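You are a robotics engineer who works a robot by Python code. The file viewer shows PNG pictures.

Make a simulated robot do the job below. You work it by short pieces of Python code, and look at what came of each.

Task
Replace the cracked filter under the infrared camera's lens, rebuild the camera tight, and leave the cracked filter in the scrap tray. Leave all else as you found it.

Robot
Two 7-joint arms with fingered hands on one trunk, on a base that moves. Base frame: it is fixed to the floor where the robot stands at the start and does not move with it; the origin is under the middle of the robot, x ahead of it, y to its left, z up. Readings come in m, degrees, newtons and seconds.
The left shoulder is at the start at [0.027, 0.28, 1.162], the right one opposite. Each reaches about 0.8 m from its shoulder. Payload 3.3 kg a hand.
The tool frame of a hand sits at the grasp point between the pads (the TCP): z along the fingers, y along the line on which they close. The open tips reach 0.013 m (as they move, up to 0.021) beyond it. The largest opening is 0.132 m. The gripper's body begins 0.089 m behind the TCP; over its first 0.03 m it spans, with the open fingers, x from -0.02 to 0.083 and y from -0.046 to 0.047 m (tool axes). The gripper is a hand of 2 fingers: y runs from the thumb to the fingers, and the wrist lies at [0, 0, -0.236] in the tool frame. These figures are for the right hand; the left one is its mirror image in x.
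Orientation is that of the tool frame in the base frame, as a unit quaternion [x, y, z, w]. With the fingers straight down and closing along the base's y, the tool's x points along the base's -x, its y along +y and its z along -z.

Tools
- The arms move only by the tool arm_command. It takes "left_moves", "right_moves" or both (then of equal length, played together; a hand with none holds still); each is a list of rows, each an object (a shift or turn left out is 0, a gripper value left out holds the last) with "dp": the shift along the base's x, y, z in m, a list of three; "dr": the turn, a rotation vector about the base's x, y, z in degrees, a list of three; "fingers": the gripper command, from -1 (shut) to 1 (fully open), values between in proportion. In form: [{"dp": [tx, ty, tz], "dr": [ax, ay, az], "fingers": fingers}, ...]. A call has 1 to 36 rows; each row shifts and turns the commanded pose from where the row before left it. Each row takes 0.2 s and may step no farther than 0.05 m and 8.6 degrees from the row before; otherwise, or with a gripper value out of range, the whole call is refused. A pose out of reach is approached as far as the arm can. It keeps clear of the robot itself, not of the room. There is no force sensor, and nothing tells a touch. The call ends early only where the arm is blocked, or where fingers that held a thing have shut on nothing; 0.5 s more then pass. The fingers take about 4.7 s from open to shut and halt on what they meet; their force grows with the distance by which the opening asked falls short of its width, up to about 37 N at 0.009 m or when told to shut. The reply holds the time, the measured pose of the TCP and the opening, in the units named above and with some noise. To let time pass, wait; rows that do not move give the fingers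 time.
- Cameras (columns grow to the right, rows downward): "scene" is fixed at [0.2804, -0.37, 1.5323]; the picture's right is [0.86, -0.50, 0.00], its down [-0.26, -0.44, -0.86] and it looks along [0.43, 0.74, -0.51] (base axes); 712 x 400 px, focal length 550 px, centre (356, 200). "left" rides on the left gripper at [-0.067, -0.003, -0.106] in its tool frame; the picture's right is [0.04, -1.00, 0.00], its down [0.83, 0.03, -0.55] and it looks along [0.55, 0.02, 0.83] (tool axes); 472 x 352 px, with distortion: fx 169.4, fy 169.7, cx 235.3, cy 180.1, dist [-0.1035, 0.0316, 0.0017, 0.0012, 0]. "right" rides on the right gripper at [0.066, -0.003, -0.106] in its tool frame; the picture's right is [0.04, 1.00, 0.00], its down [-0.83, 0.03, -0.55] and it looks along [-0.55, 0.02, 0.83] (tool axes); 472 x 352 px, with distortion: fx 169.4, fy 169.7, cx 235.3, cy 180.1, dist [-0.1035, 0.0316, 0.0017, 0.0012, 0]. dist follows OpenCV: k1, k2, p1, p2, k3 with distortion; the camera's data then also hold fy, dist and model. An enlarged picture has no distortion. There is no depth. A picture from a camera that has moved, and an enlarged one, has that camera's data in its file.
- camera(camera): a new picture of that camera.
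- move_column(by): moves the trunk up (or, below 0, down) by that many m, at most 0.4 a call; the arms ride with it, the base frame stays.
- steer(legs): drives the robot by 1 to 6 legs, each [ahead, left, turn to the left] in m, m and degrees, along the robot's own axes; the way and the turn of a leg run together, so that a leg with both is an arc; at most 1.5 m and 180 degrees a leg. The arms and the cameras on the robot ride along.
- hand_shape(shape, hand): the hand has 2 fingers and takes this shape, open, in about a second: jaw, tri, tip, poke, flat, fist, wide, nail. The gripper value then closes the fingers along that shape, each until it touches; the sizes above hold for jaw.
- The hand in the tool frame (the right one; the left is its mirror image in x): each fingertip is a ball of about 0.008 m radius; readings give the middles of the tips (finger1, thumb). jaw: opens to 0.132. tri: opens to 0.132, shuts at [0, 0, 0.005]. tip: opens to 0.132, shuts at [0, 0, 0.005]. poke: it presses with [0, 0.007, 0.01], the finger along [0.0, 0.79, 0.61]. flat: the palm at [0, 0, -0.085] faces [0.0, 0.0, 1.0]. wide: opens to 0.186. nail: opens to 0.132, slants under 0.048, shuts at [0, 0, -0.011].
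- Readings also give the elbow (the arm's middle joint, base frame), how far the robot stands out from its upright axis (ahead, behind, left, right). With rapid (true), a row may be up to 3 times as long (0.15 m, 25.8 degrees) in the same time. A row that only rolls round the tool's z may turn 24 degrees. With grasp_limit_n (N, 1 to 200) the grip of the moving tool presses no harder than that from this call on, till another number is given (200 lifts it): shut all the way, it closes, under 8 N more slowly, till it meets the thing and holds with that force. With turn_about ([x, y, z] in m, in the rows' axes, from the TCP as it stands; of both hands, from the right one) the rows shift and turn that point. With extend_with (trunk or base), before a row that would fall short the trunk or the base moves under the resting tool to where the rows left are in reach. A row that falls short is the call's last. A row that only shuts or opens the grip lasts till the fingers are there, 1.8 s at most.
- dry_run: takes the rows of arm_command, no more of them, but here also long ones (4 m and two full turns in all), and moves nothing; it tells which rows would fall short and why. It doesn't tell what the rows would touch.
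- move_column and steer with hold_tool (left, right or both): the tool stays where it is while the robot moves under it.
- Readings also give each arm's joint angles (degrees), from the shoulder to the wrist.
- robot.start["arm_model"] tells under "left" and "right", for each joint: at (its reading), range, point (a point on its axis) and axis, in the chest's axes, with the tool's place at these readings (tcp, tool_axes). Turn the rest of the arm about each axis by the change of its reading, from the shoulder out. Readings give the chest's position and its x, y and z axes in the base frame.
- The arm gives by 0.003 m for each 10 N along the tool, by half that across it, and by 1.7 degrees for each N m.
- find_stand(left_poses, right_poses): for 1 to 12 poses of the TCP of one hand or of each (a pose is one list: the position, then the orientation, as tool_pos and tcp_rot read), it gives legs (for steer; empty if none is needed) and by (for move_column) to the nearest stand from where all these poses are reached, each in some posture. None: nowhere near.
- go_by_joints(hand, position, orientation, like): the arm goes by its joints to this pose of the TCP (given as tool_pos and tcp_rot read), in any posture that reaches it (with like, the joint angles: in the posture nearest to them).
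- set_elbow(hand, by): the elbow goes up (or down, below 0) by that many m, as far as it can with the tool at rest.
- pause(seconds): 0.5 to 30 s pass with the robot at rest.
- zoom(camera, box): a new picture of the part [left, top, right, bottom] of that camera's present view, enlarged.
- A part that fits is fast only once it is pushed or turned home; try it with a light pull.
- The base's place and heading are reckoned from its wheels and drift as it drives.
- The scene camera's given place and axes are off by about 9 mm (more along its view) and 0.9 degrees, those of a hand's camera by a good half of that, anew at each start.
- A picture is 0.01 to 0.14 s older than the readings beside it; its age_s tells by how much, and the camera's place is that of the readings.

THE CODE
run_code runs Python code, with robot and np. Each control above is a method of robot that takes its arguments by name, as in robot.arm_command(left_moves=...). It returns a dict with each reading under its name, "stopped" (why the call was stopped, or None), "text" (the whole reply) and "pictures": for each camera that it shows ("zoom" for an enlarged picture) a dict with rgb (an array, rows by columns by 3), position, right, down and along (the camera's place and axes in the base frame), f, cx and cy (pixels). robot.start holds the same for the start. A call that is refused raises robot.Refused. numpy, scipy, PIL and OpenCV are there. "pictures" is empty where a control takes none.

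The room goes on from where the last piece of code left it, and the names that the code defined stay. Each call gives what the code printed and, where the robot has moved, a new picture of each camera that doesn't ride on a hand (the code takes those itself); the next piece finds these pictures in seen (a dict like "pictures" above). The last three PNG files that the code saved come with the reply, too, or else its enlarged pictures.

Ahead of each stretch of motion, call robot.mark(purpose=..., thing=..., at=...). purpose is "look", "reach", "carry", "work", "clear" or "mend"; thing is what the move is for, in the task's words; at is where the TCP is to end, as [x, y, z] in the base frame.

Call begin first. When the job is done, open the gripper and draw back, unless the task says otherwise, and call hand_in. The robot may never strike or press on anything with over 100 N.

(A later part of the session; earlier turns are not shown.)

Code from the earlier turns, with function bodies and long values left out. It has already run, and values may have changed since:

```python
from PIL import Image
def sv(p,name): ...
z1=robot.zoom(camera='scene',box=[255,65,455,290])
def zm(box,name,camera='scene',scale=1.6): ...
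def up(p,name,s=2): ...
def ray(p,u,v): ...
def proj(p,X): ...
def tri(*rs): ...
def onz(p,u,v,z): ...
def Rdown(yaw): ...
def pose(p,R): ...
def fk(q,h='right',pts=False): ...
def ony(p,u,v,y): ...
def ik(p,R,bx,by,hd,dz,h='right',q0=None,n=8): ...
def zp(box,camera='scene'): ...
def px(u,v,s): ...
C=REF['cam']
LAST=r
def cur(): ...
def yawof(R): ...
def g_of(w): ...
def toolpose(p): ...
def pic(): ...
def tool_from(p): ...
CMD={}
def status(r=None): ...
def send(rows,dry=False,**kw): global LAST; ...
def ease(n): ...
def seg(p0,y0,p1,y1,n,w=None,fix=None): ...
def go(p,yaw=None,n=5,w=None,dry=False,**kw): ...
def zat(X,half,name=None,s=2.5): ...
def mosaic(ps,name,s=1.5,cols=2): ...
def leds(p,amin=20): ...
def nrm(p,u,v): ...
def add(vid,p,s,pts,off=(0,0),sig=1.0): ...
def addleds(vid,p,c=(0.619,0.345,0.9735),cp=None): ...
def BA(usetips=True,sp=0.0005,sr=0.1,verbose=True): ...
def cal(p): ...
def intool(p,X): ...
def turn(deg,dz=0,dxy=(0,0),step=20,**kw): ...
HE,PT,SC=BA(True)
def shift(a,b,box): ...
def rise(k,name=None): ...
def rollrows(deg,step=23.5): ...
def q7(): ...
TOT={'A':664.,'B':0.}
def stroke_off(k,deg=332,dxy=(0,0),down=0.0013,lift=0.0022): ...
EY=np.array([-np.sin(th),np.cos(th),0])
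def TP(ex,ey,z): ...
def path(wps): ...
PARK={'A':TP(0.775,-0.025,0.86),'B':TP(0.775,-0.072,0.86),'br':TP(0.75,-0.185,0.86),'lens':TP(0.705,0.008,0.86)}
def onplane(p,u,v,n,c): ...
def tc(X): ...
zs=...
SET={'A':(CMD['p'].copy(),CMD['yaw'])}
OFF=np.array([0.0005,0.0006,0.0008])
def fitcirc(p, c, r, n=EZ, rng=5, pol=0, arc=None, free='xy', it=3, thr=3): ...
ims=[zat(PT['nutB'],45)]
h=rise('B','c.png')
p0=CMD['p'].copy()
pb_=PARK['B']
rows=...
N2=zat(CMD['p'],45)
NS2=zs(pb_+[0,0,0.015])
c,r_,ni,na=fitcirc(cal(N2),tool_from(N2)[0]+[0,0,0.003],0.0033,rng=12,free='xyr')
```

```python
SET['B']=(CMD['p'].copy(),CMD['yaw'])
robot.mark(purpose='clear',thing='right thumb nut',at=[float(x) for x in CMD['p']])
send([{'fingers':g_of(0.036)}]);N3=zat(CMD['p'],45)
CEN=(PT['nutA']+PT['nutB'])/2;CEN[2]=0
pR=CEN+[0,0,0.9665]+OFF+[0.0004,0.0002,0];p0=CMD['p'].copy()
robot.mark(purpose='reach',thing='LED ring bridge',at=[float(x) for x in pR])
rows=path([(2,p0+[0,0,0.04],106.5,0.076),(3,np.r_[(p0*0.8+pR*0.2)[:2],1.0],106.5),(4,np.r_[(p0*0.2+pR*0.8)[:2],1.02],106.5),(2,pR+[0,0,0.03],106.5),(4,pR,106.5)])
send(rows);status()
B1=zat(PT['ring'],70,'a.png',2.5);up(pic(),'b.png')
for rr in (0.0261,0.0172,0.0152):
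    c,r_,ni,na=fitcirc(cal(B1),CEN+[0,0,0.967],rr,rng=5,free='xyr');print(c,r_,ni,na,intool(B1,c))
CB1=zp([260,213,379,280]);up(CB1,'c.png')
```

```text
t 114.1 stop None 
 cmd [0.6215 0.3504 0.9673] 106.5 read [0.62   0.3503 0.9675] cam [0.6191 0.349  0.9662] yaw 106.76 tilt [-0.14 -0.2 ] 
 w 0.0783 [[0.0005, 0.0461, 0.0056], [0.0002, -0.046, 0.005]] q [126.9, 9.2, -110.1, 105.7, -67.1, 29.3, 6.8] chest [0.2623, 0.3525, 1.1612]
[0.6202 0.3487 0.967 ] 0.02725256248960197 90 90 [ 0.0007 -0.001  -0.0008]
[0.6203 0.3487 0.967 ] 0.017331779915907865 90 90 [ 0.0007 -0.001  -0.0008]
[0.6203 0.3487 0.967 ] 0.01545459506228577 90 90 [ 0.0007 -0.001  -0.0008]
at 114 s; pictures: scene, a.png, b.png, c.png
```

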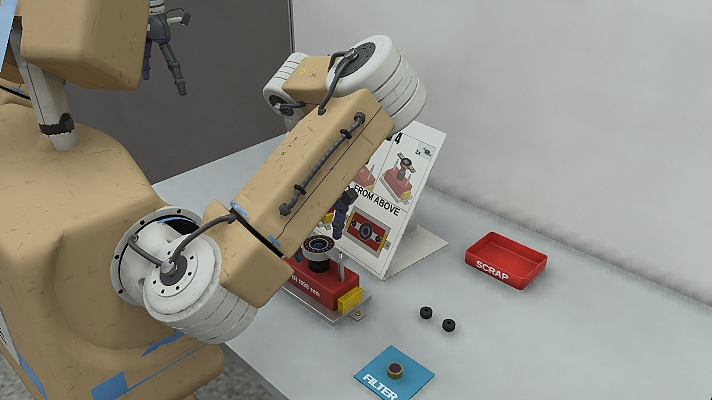

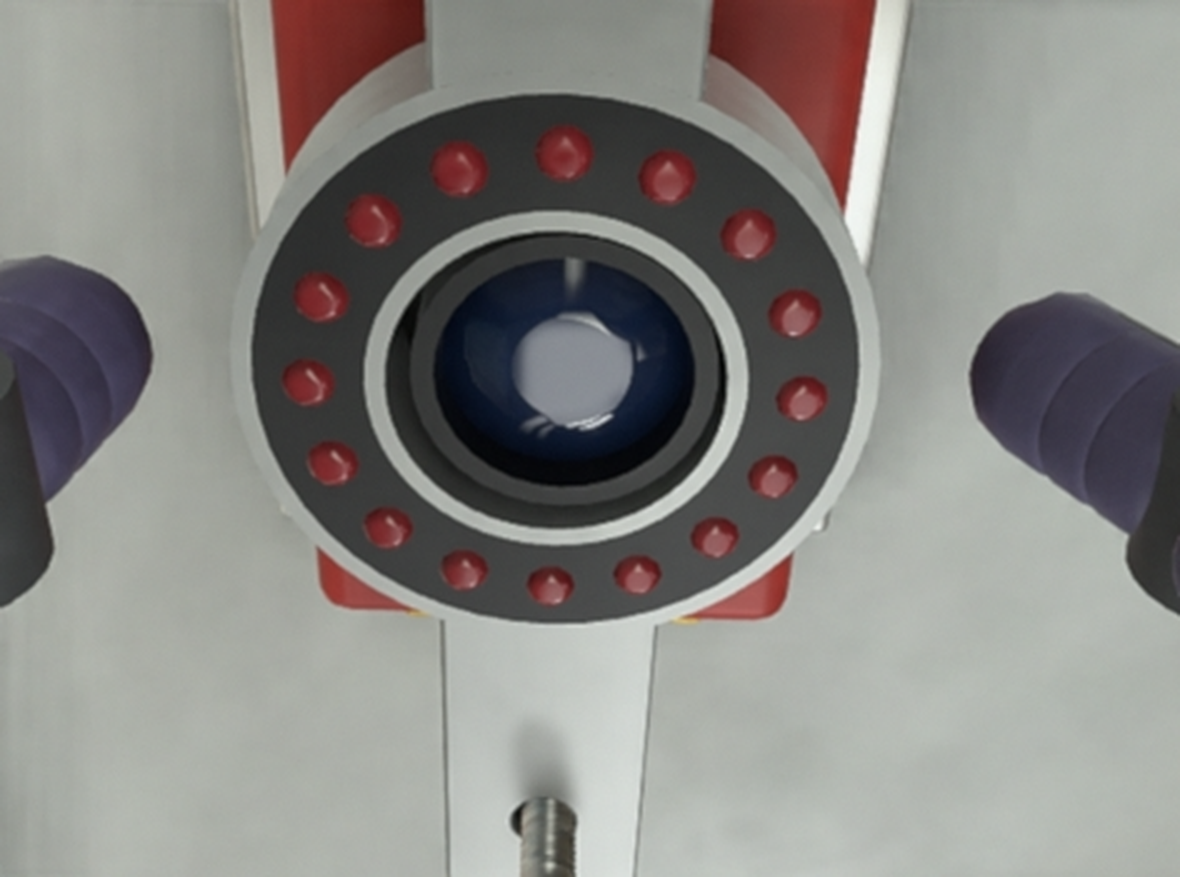

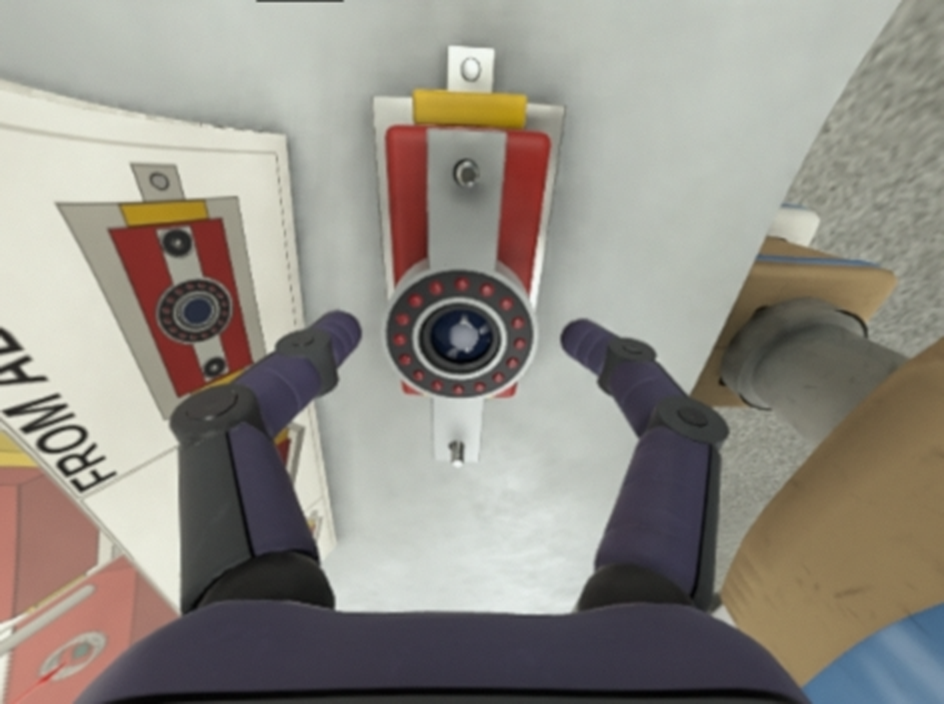

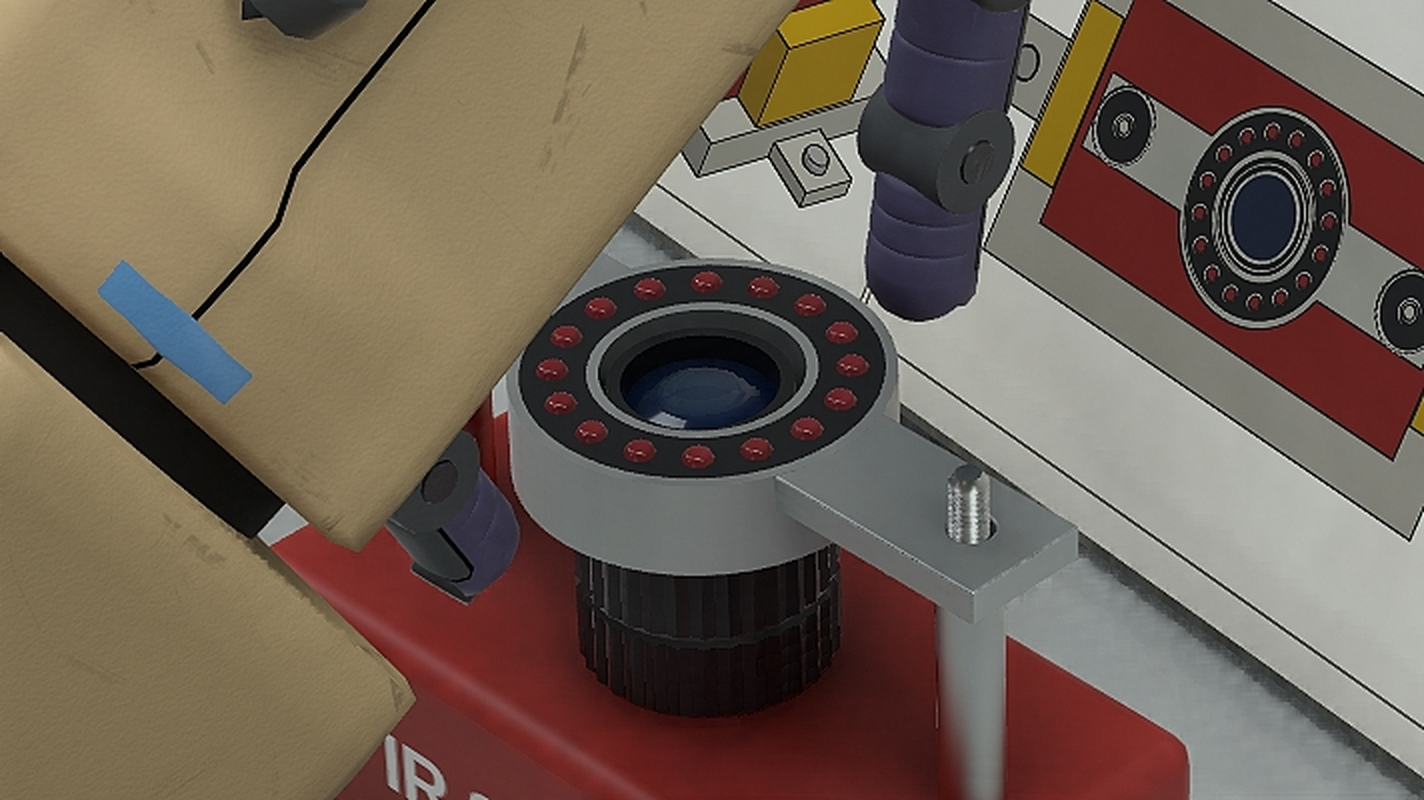

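```python
send([{'dp':[float(x) for x in -EY*0.0005],'fingers':-1},{'fingers':-1}],grasp_limit_n=18);status()
GRIP={'br':CMD['p'].copy()}
BXn=[195,58,273,116];BXf=[190,196,268,254];BXr=[165,118,297,216]
BR0=[zp(b,'right') for b in (BXn,BXf,BXr)]
robot.mark(purpose='carry',thing='LED ring bridge',at=[float(x) for x in PARK['br']+[0,0,0.016]])
go(CMD['p']+[0,0,0.024],n=6);status()
BR1=[zp(b,'right') for b in (BXn,BXf,BXr)]
mosaic(BR0+BR1,'a.png',1,3);CB2=zp([260,205,379,272]);up(CB2,'c.png')
```

```text
t 115.7 stop None 
 cmd [0.6216 0.3499 0.9673] 106.5 read [0.6219 0.3482 0.9675] cam [0.6205 0.3482 0.9665] yaw 106.89 tilt [-0.06 -0.17] 
 w 0.0522 [[-0.0006, 0.033, 0.0046], [-0.0003, -0.0358, 0.0036]] q [126.9, 9.4, -110.2, 105.8, -67.1, 29.3, 6.7] chest [0.2623, 0.3524, 1.1612]
t 117.4 stop None 
 cmd [0.6216 0.3499 0.9913] 106.5 read [0.6222 0.3502 0.9914] cam [0.6222 0.3496 0.9923] yaw 106.74 tilt [-0.13 -0.14] 
 w 0.0518 [[-0.0003, 0.0343, 0.0049], [-0.0006, -0.0342, 0.0042]] q [129.9, 9.5, -108.8, 104.2, -68.9, 33.1, 5.2] chest [0.2624, 0.3524, 1.1612]
at 117 s; pictures: scene, a.png, c.png
```

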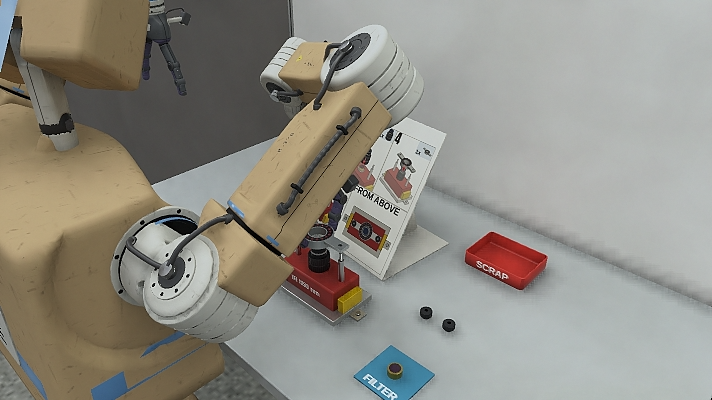

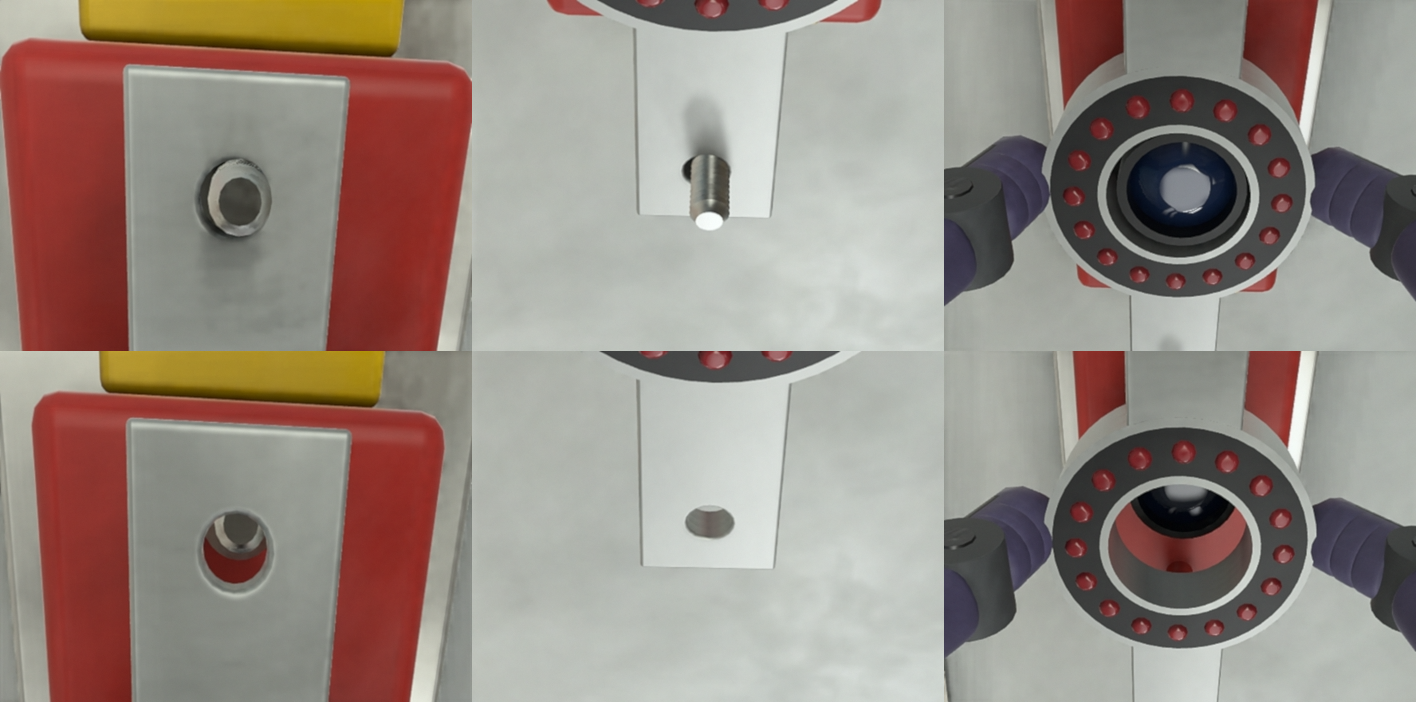

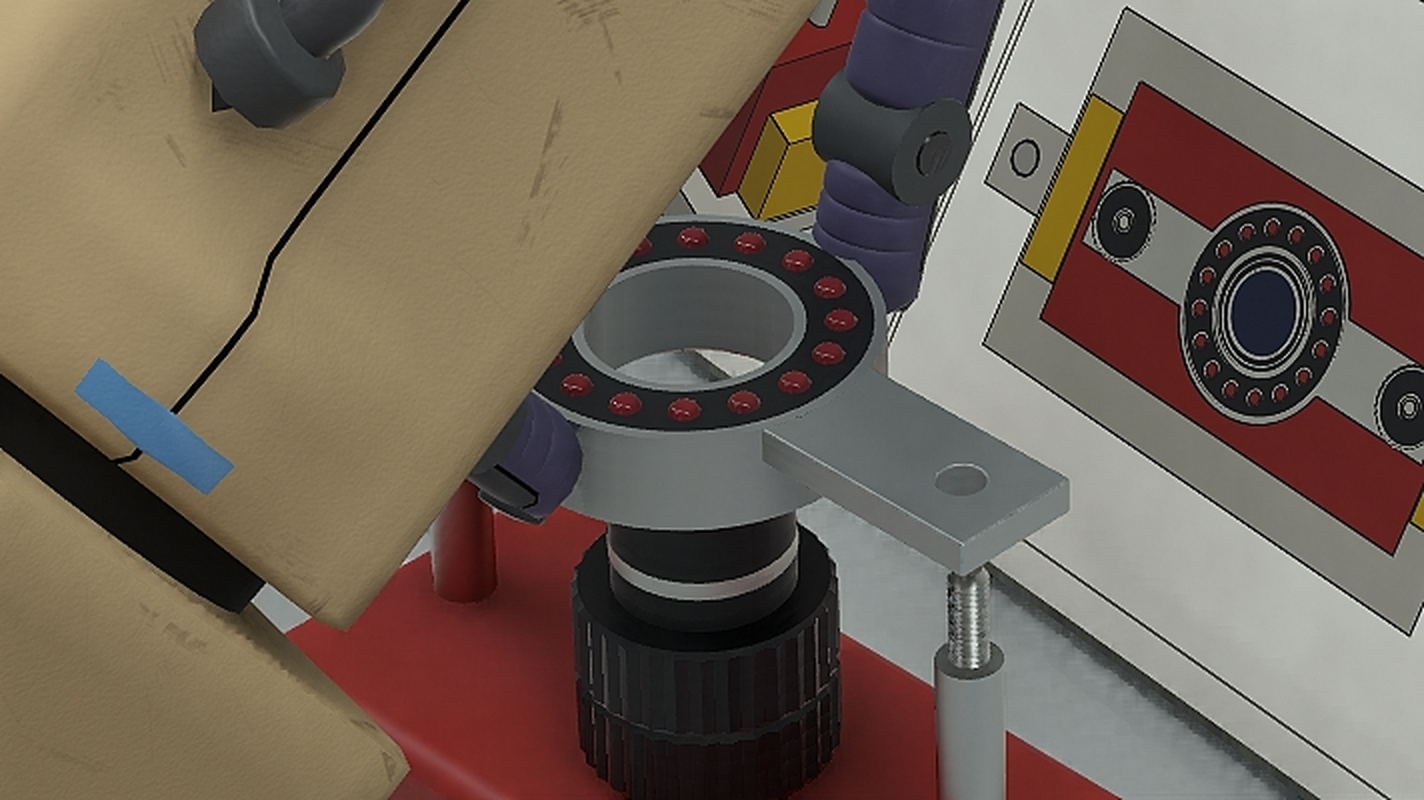

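```python
p0=CMD['p'].copy();pk=PARK['br']
rows=path([(2,p0+[0,0,0.026],106.5),(3,np.r_[(p0*0.7+pk*0.3)[:2],1.022],106.5),(5,np.r_[(p0*0.15+pk*0.85)[:2],0.96],106.5),(3,pk+[0,0,0.045],106.5),(5,pk+[0,0,0.016],106.5)])
send(rows);status()
BR2=[zp(b,'right') for b in (BXn,BXf,BXr)];mosaic(BR2,'a.png',1,3);BS=zs(pk+[0,0,0.016],'b.png')
```

```text
t 122.0 stop None 
 cmd [0.7717 0.0356 0.876 ] 106.5 read [0.7709 0.035  0.8783] cam [0.7707 0.0341 0.8759] yaw 106.73 tilt [-0.15 -0.2 ] 
 w 0.0518 [[-0.0003, 0.0343, 0.0049], [-0.0006, -0.0342, 0.0042]] q [119.9, 53.1, -131.4, 89.1, -71.8, 16.4, -56.7] chest [0.2633, 0.3517, 1.1615]
at 122 s; pictures: scene, a.png, b.png
```

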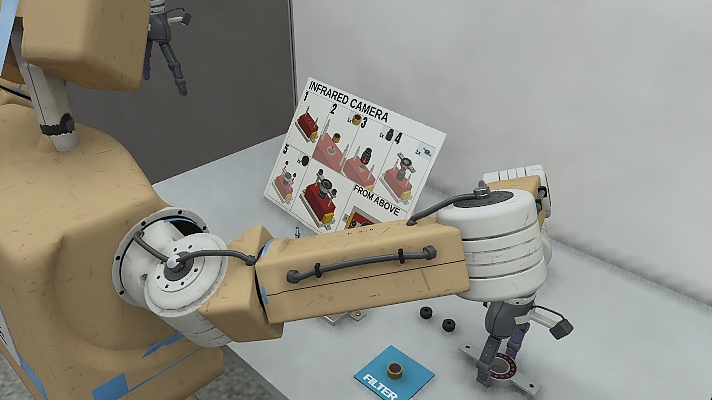

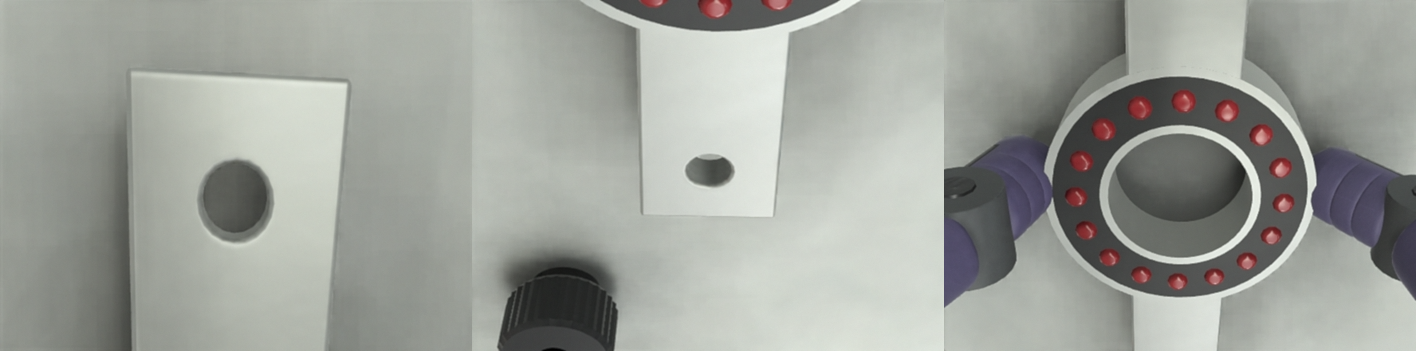

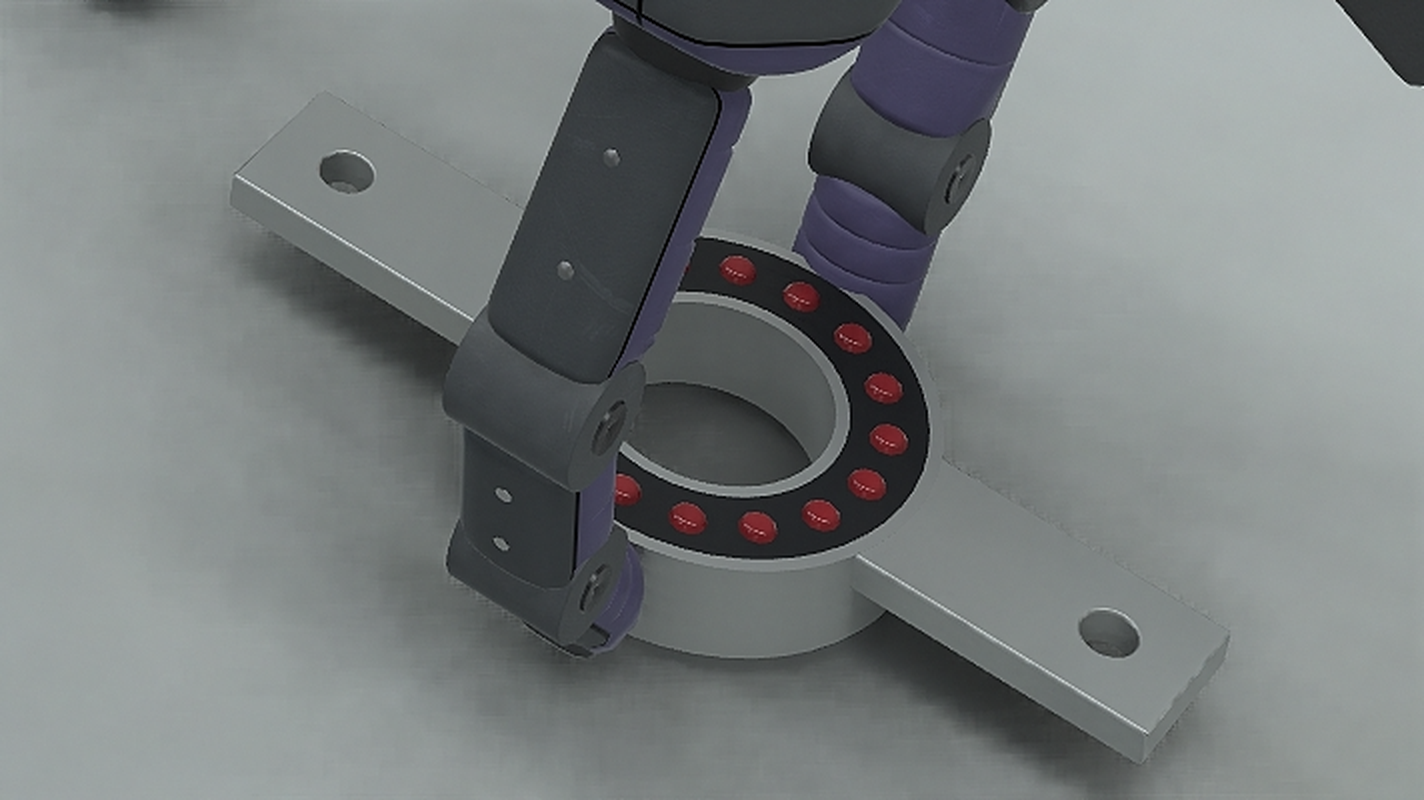

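```python
def zfront(p,u,v,r,c=CEN):
    o,d=ray(cal(p),u,v);h=d[:2]/np.linalg.norm(d[:2]);t=((c[:2]-o[:2])@h-r)/np.linalg.norm(d[:2]);return (o+d*t)[2]
print('lens bottom',zfront(C,*px(712,716,2),0.0195),'barrel top',zfront(CB2,*px(707,651,2),0.0195),'ring bottom',zfront(C,*px(703,578,2),0.029),'ring top',zfront(C,*px(700,489,2),0.029))
SET['br']=(CMD['p'].copy(),CMD['yaw'])
robot.mark(purpose='clear',thing='LED ring bridge',at=[float(x) for x in CMD['p']])
send([{'fingers':g_of(0.072)}]);BR3=[zp(b,'right') for b in (BXn,BXf,BXr)];mosaic(BR2+BR3,'b.png',1,3)
pL=CEN+[0,0,0.948]+OFF+[0.0002,-0.0002,0];p0=CMD['p'].copy()
robot.mark(purpose='reach',thing='lens',at=[float(x) for x in pL])
rows=path([(2,p0+[0,0,0.04],106.5,0.072),(3,np.r_[(p0*0.85+pL*0.15)[:2],0.99],106.5,0.058),(6,np.r_[(p0*0.15+pL*0.85)[:2],1.02],106.5),(2,pL+[0,0,0.05],106.5),(5,pL,106.5)])
send(rows);status()
L1=zp(BXr,'right');up(L1,'a.png',2.5)
for rr,z in ((0.014,0.9665),(0.0117,0.9665)):
    c,r_,ni,na=fitcirc(cal(L1),CEN+[0,0,z],rr,rng=6,free='xyr');print(c,r_,ni,na,intool(L1,c))
CL1=zp([260,213,379,280]);up(CL1,'c.png')
```

```text
lens bottom 0.9181414704637221 barrel top 0.9480894835667174 ring bottom 0.9512342702903209 ring top 0.9673222595666441
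t 127.7 stop None 
 cmd [0.6213 0.35   0.9488] 106.5 read [0.62   0.3497 0.9504] cam [0.621  0.349  0.9487] yaw 106.67 tilt [-0.01  0.08] 
 w 0.0577 [[-0.0006, 0.0373, 0.005], [0.0002, -0.0371, 0.0045]] q [125.9, 9.1, -112.8, 107.2, -63.7, 26.7, 8.3] chest [0.2625, 0.353, 1.1614]
[0.6215 0.3488 0.9665] 0.013906013496686749 82 90 [ 0.0003 -0.0004 -0.0178]
[0.6215 0.3488 0.9665] 0.011820192615526583 90 90 [ 0.0003 -0.0004 -0.0178]
at 128 s; pictures: scene, b.png, a.png, c.png
```

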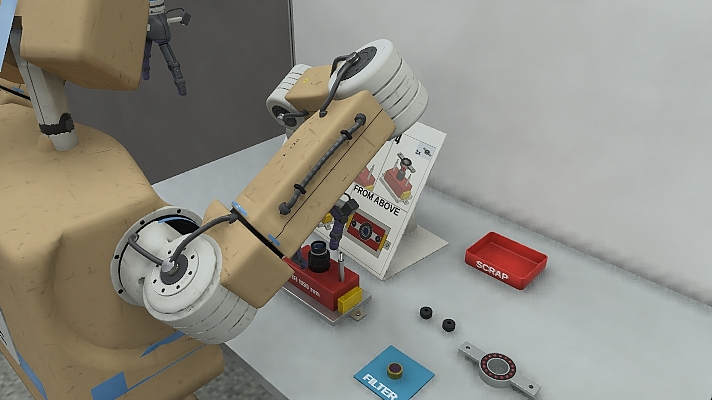

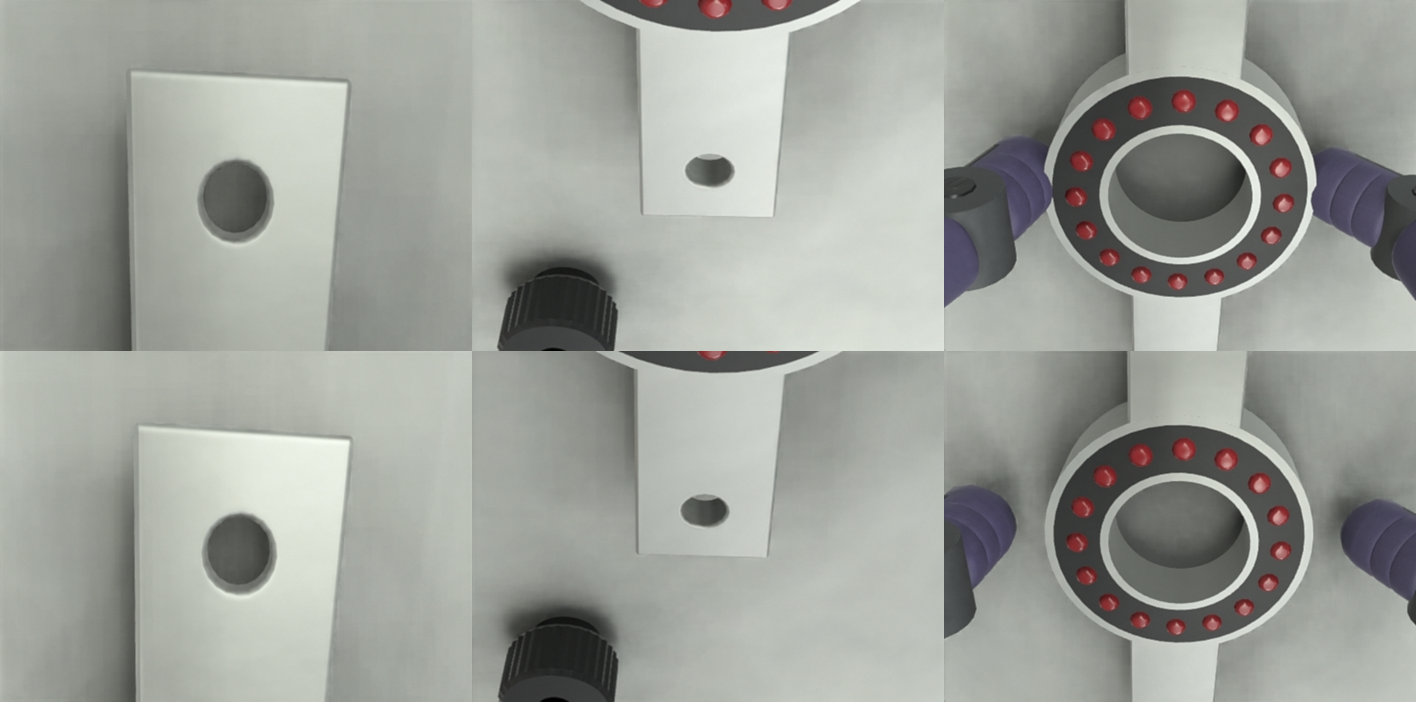

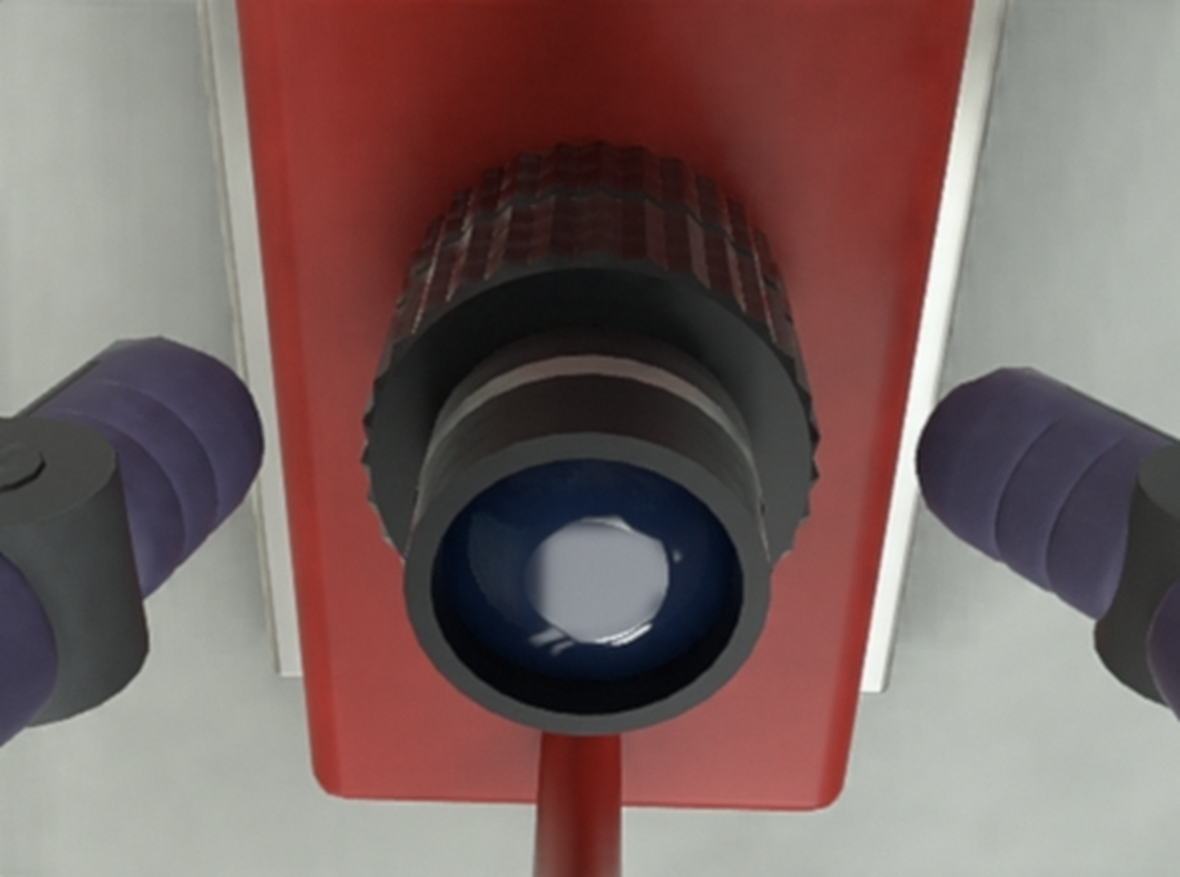

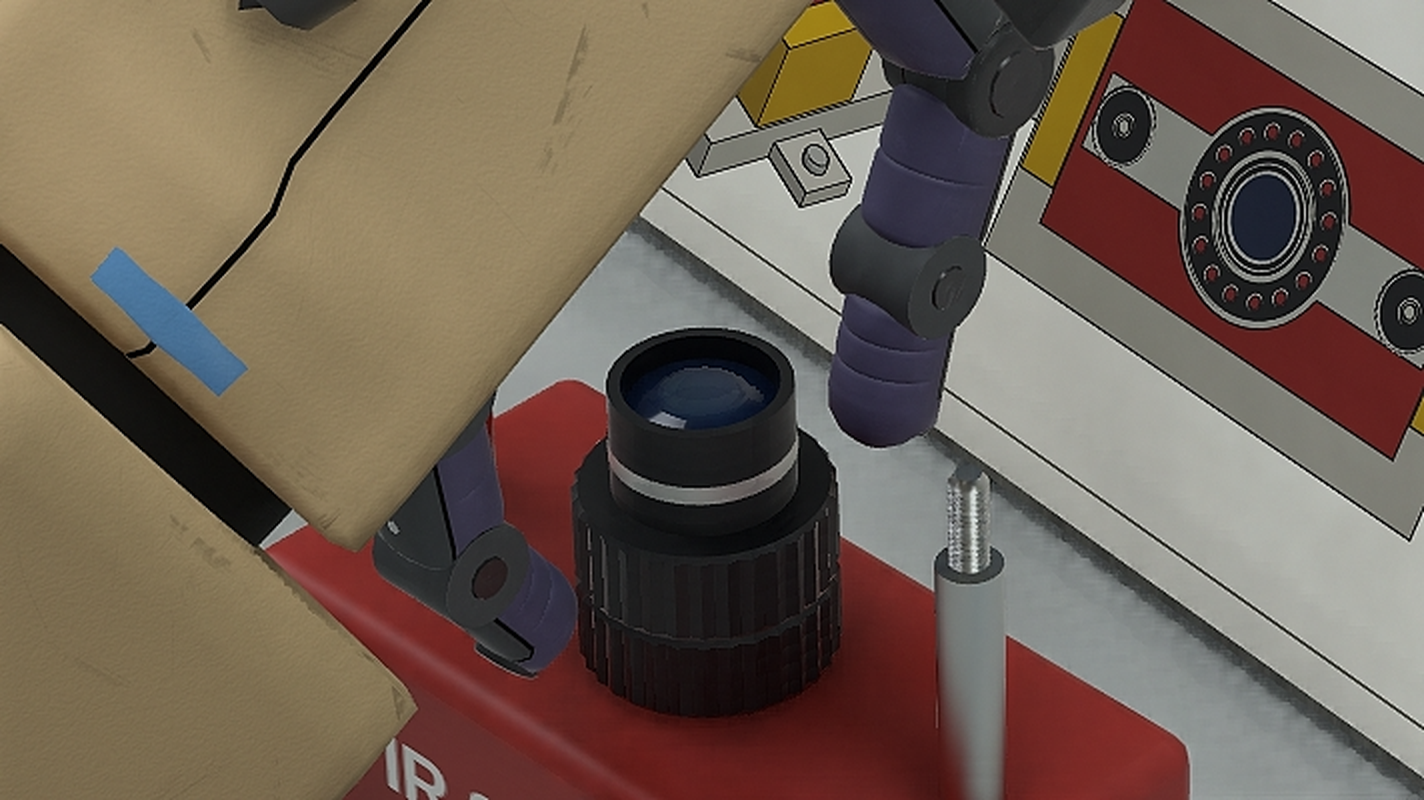

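```python
send([{'dp':[0.0002,-0.0002,-0.0025],'fingers':-1},{'fingers':-1}],grasp_limit_n=18);status()
GRIP['lens']=CMD['p'].copy();L2=zp(BXr,'right');CL2=zp([260,213,379,280])
robot.mark(purpose='carry',thing='lens',at=[float(x) for x in PARK['lens']+[0,0,0.027]])
go(CMD['p']+[0,0,0.004],n=2);status();CL3=zp([260,213,379,280]);s=shift(CL2,CL3,(305,160,400,225));print(s)
if s[1]<-7:
    go(CMD['p']+[0,0,0.026],n=5);status()
L3=zp(BXr,'right');L3w=zp([150,90,320,216],'right');CL4=zp([260,213,379,280]);mosaic([L2,L3],'a.png');up(CL4,'c.png')
```

```text
t 128.6 stop None 
 cmd [0.6215 0.3498 0.9463] 106.5 read [0.6216 0.3495 0.9459] cam [0.6195 0.3486 0.9457] yaw 106.70 tilt [-0.05  0.13] 
 w 0.0391 [[0.0001, 0.0286, 0.0055], [0.0002, -0.0286, 0.0052]] q [125.5, 9.1, -113.0, 107.3, -63.6, 26.3, 8.3] chest [0.2625, 0.353, 1.1614]
t 129.5 stop None 
 cmd [0.6215 0.3498 0.9503] 106.5 read [0.6212 0.3487 0.9482] cam [0.6195 0.3478 0.9473] yaw 106.62 tilt [0.03 0.07] 
 w 0.0337 [[0.0002, 0.0242, 0.0057], [0.0, -0.0256, 0.0043]] q [125.7, 9.2, -112.7, 107.7, -63.8, 26.4, 8.7] chest [0.2639, 0.354, 1.1623]
(0.0, 0.0, 0.96)
at 129 s; pictures: scene, a.png, c.png
```

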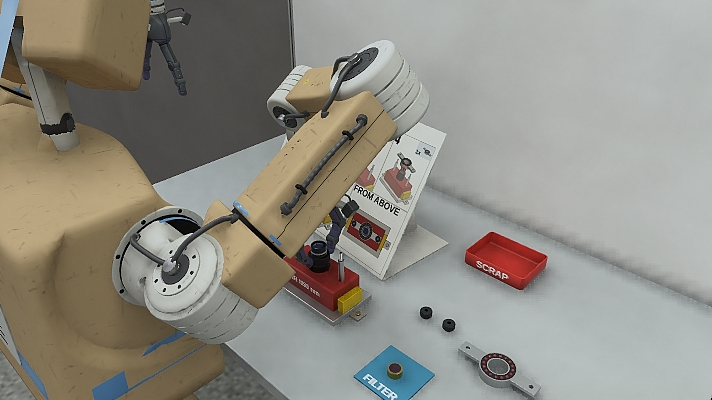

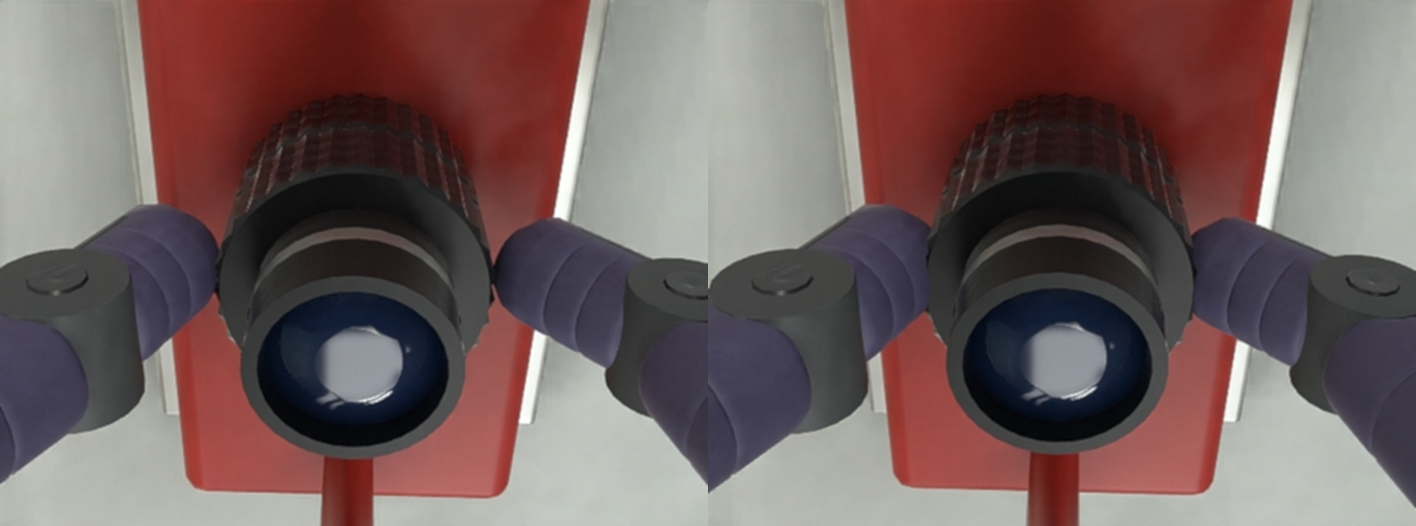

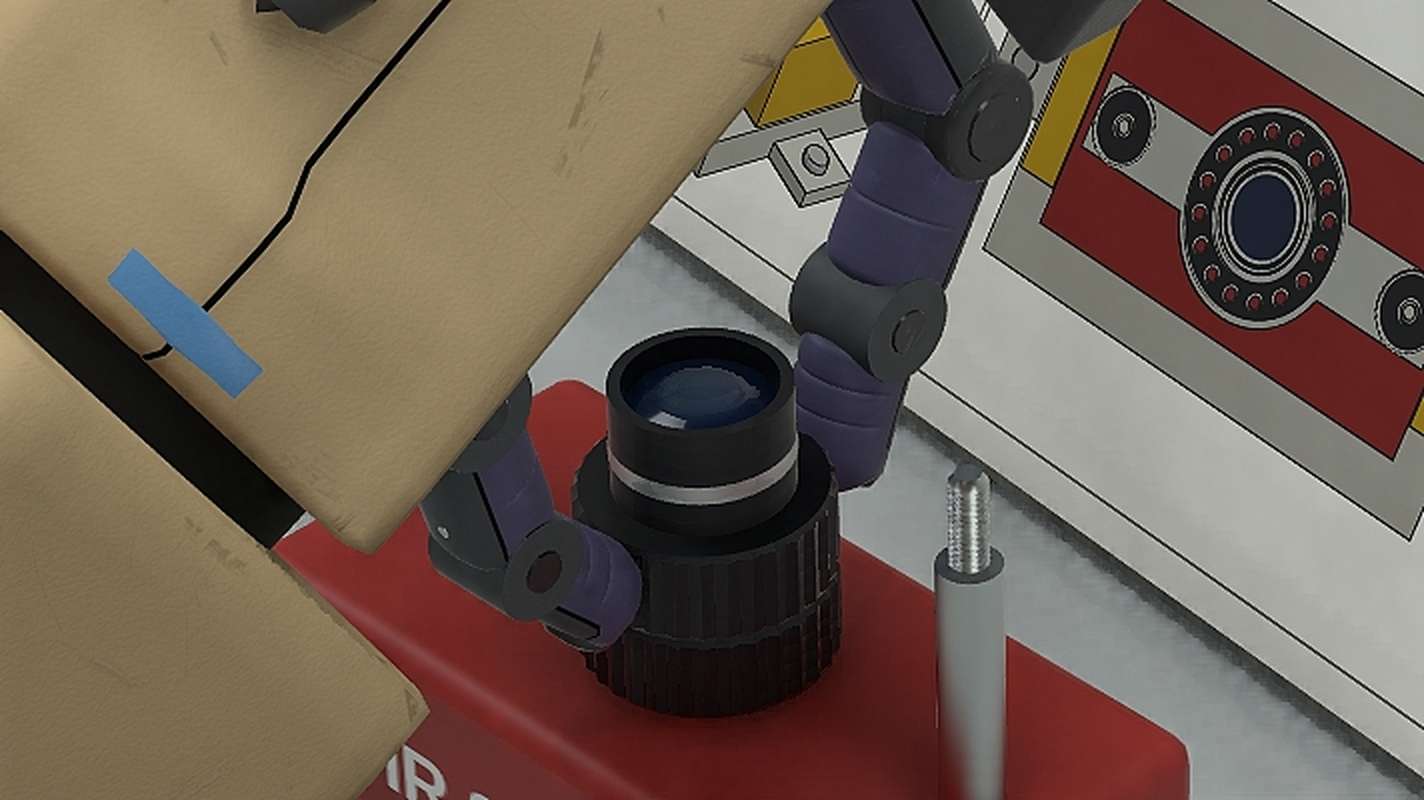

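```python
Lp=robot.camera(camera='left')['pictures']['left'];Rp=pic();mosaic([Lp,Rp],'a.png')
im=Image.fromarray(z1['pictures']['zoom']['rgb']).crop((275,90,415,230)).resize((1000,1000),Image.LANCZOS);im.save('b.png')
```

```text
at 129 s; pictures: a.png, b.png
```

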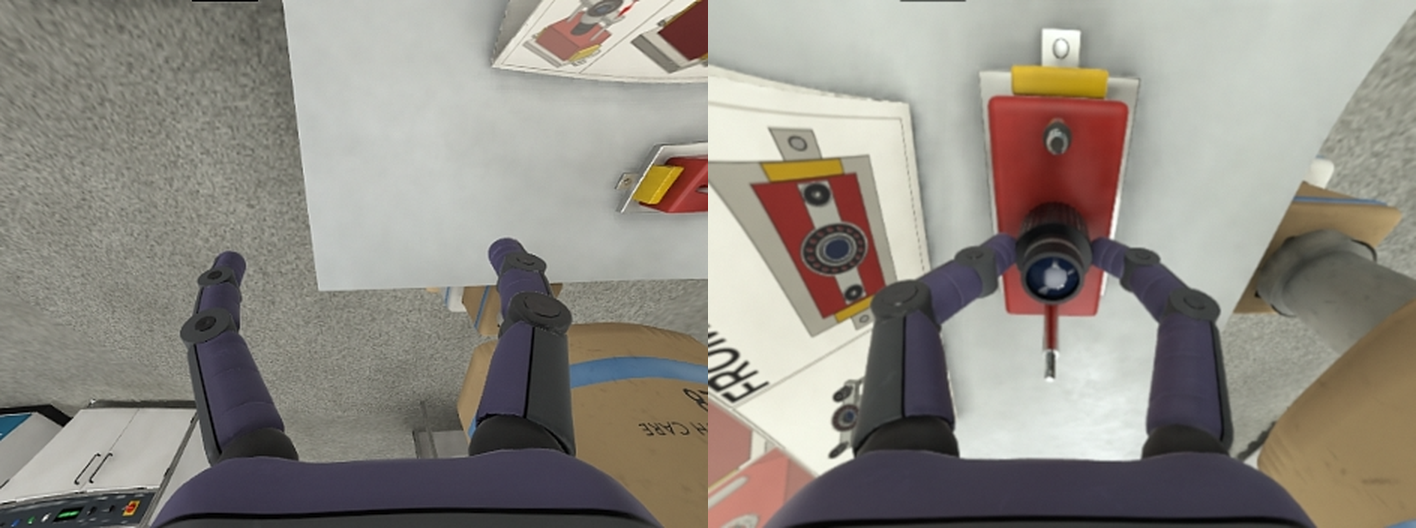

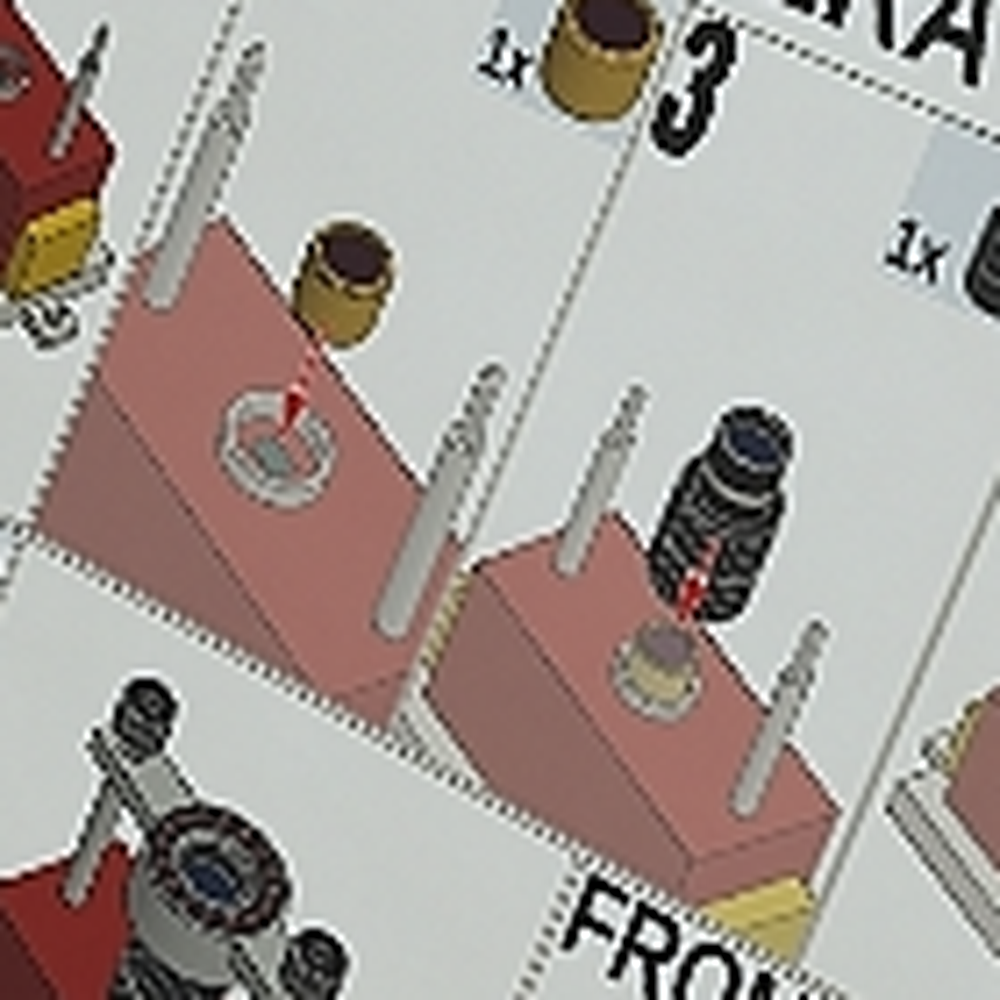

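```python
robot.mark(purpose='work',thing='lens',at=[float(x) for x in CMD['p']+[0,0,0.004]])
send([{'fingers':-1,'dp':[0,0,0.001]},{'dp':[0,0,0.0015]},{'dp':[0,0,0.0015]}],grasp_limit_n=30);status();CL3=zp([260,213,379,280]);s=shift(CL2,CL3,(305,160,400,225));print(s)
L3=zp(BXr,'right');mosaic([L2,L3],'a.png');up(CL3,'c.png')
```

```text
t 130.2 stop None 
 cmd [0.6215 0.3498 0.9543] 106.5 read [0.6204 0.3496 0.948 ] cam [0.6196 0.3474 0.9485] yaw 106.84 tilt [-0.13  0.03] 
 w 0.0326 [[0.0002, 0.0242, 0.0057], [-0.0003, -0.0249, 0.0054]] q [125.9, 9.1, -112.6, 107.5, -63.9, 26.7, 8.5] chest [0.2647, 0.3534, 1.1626]
(0.0, 0.0, 0.96)
at 130 s; pictures: scene, a.png, c.png
```

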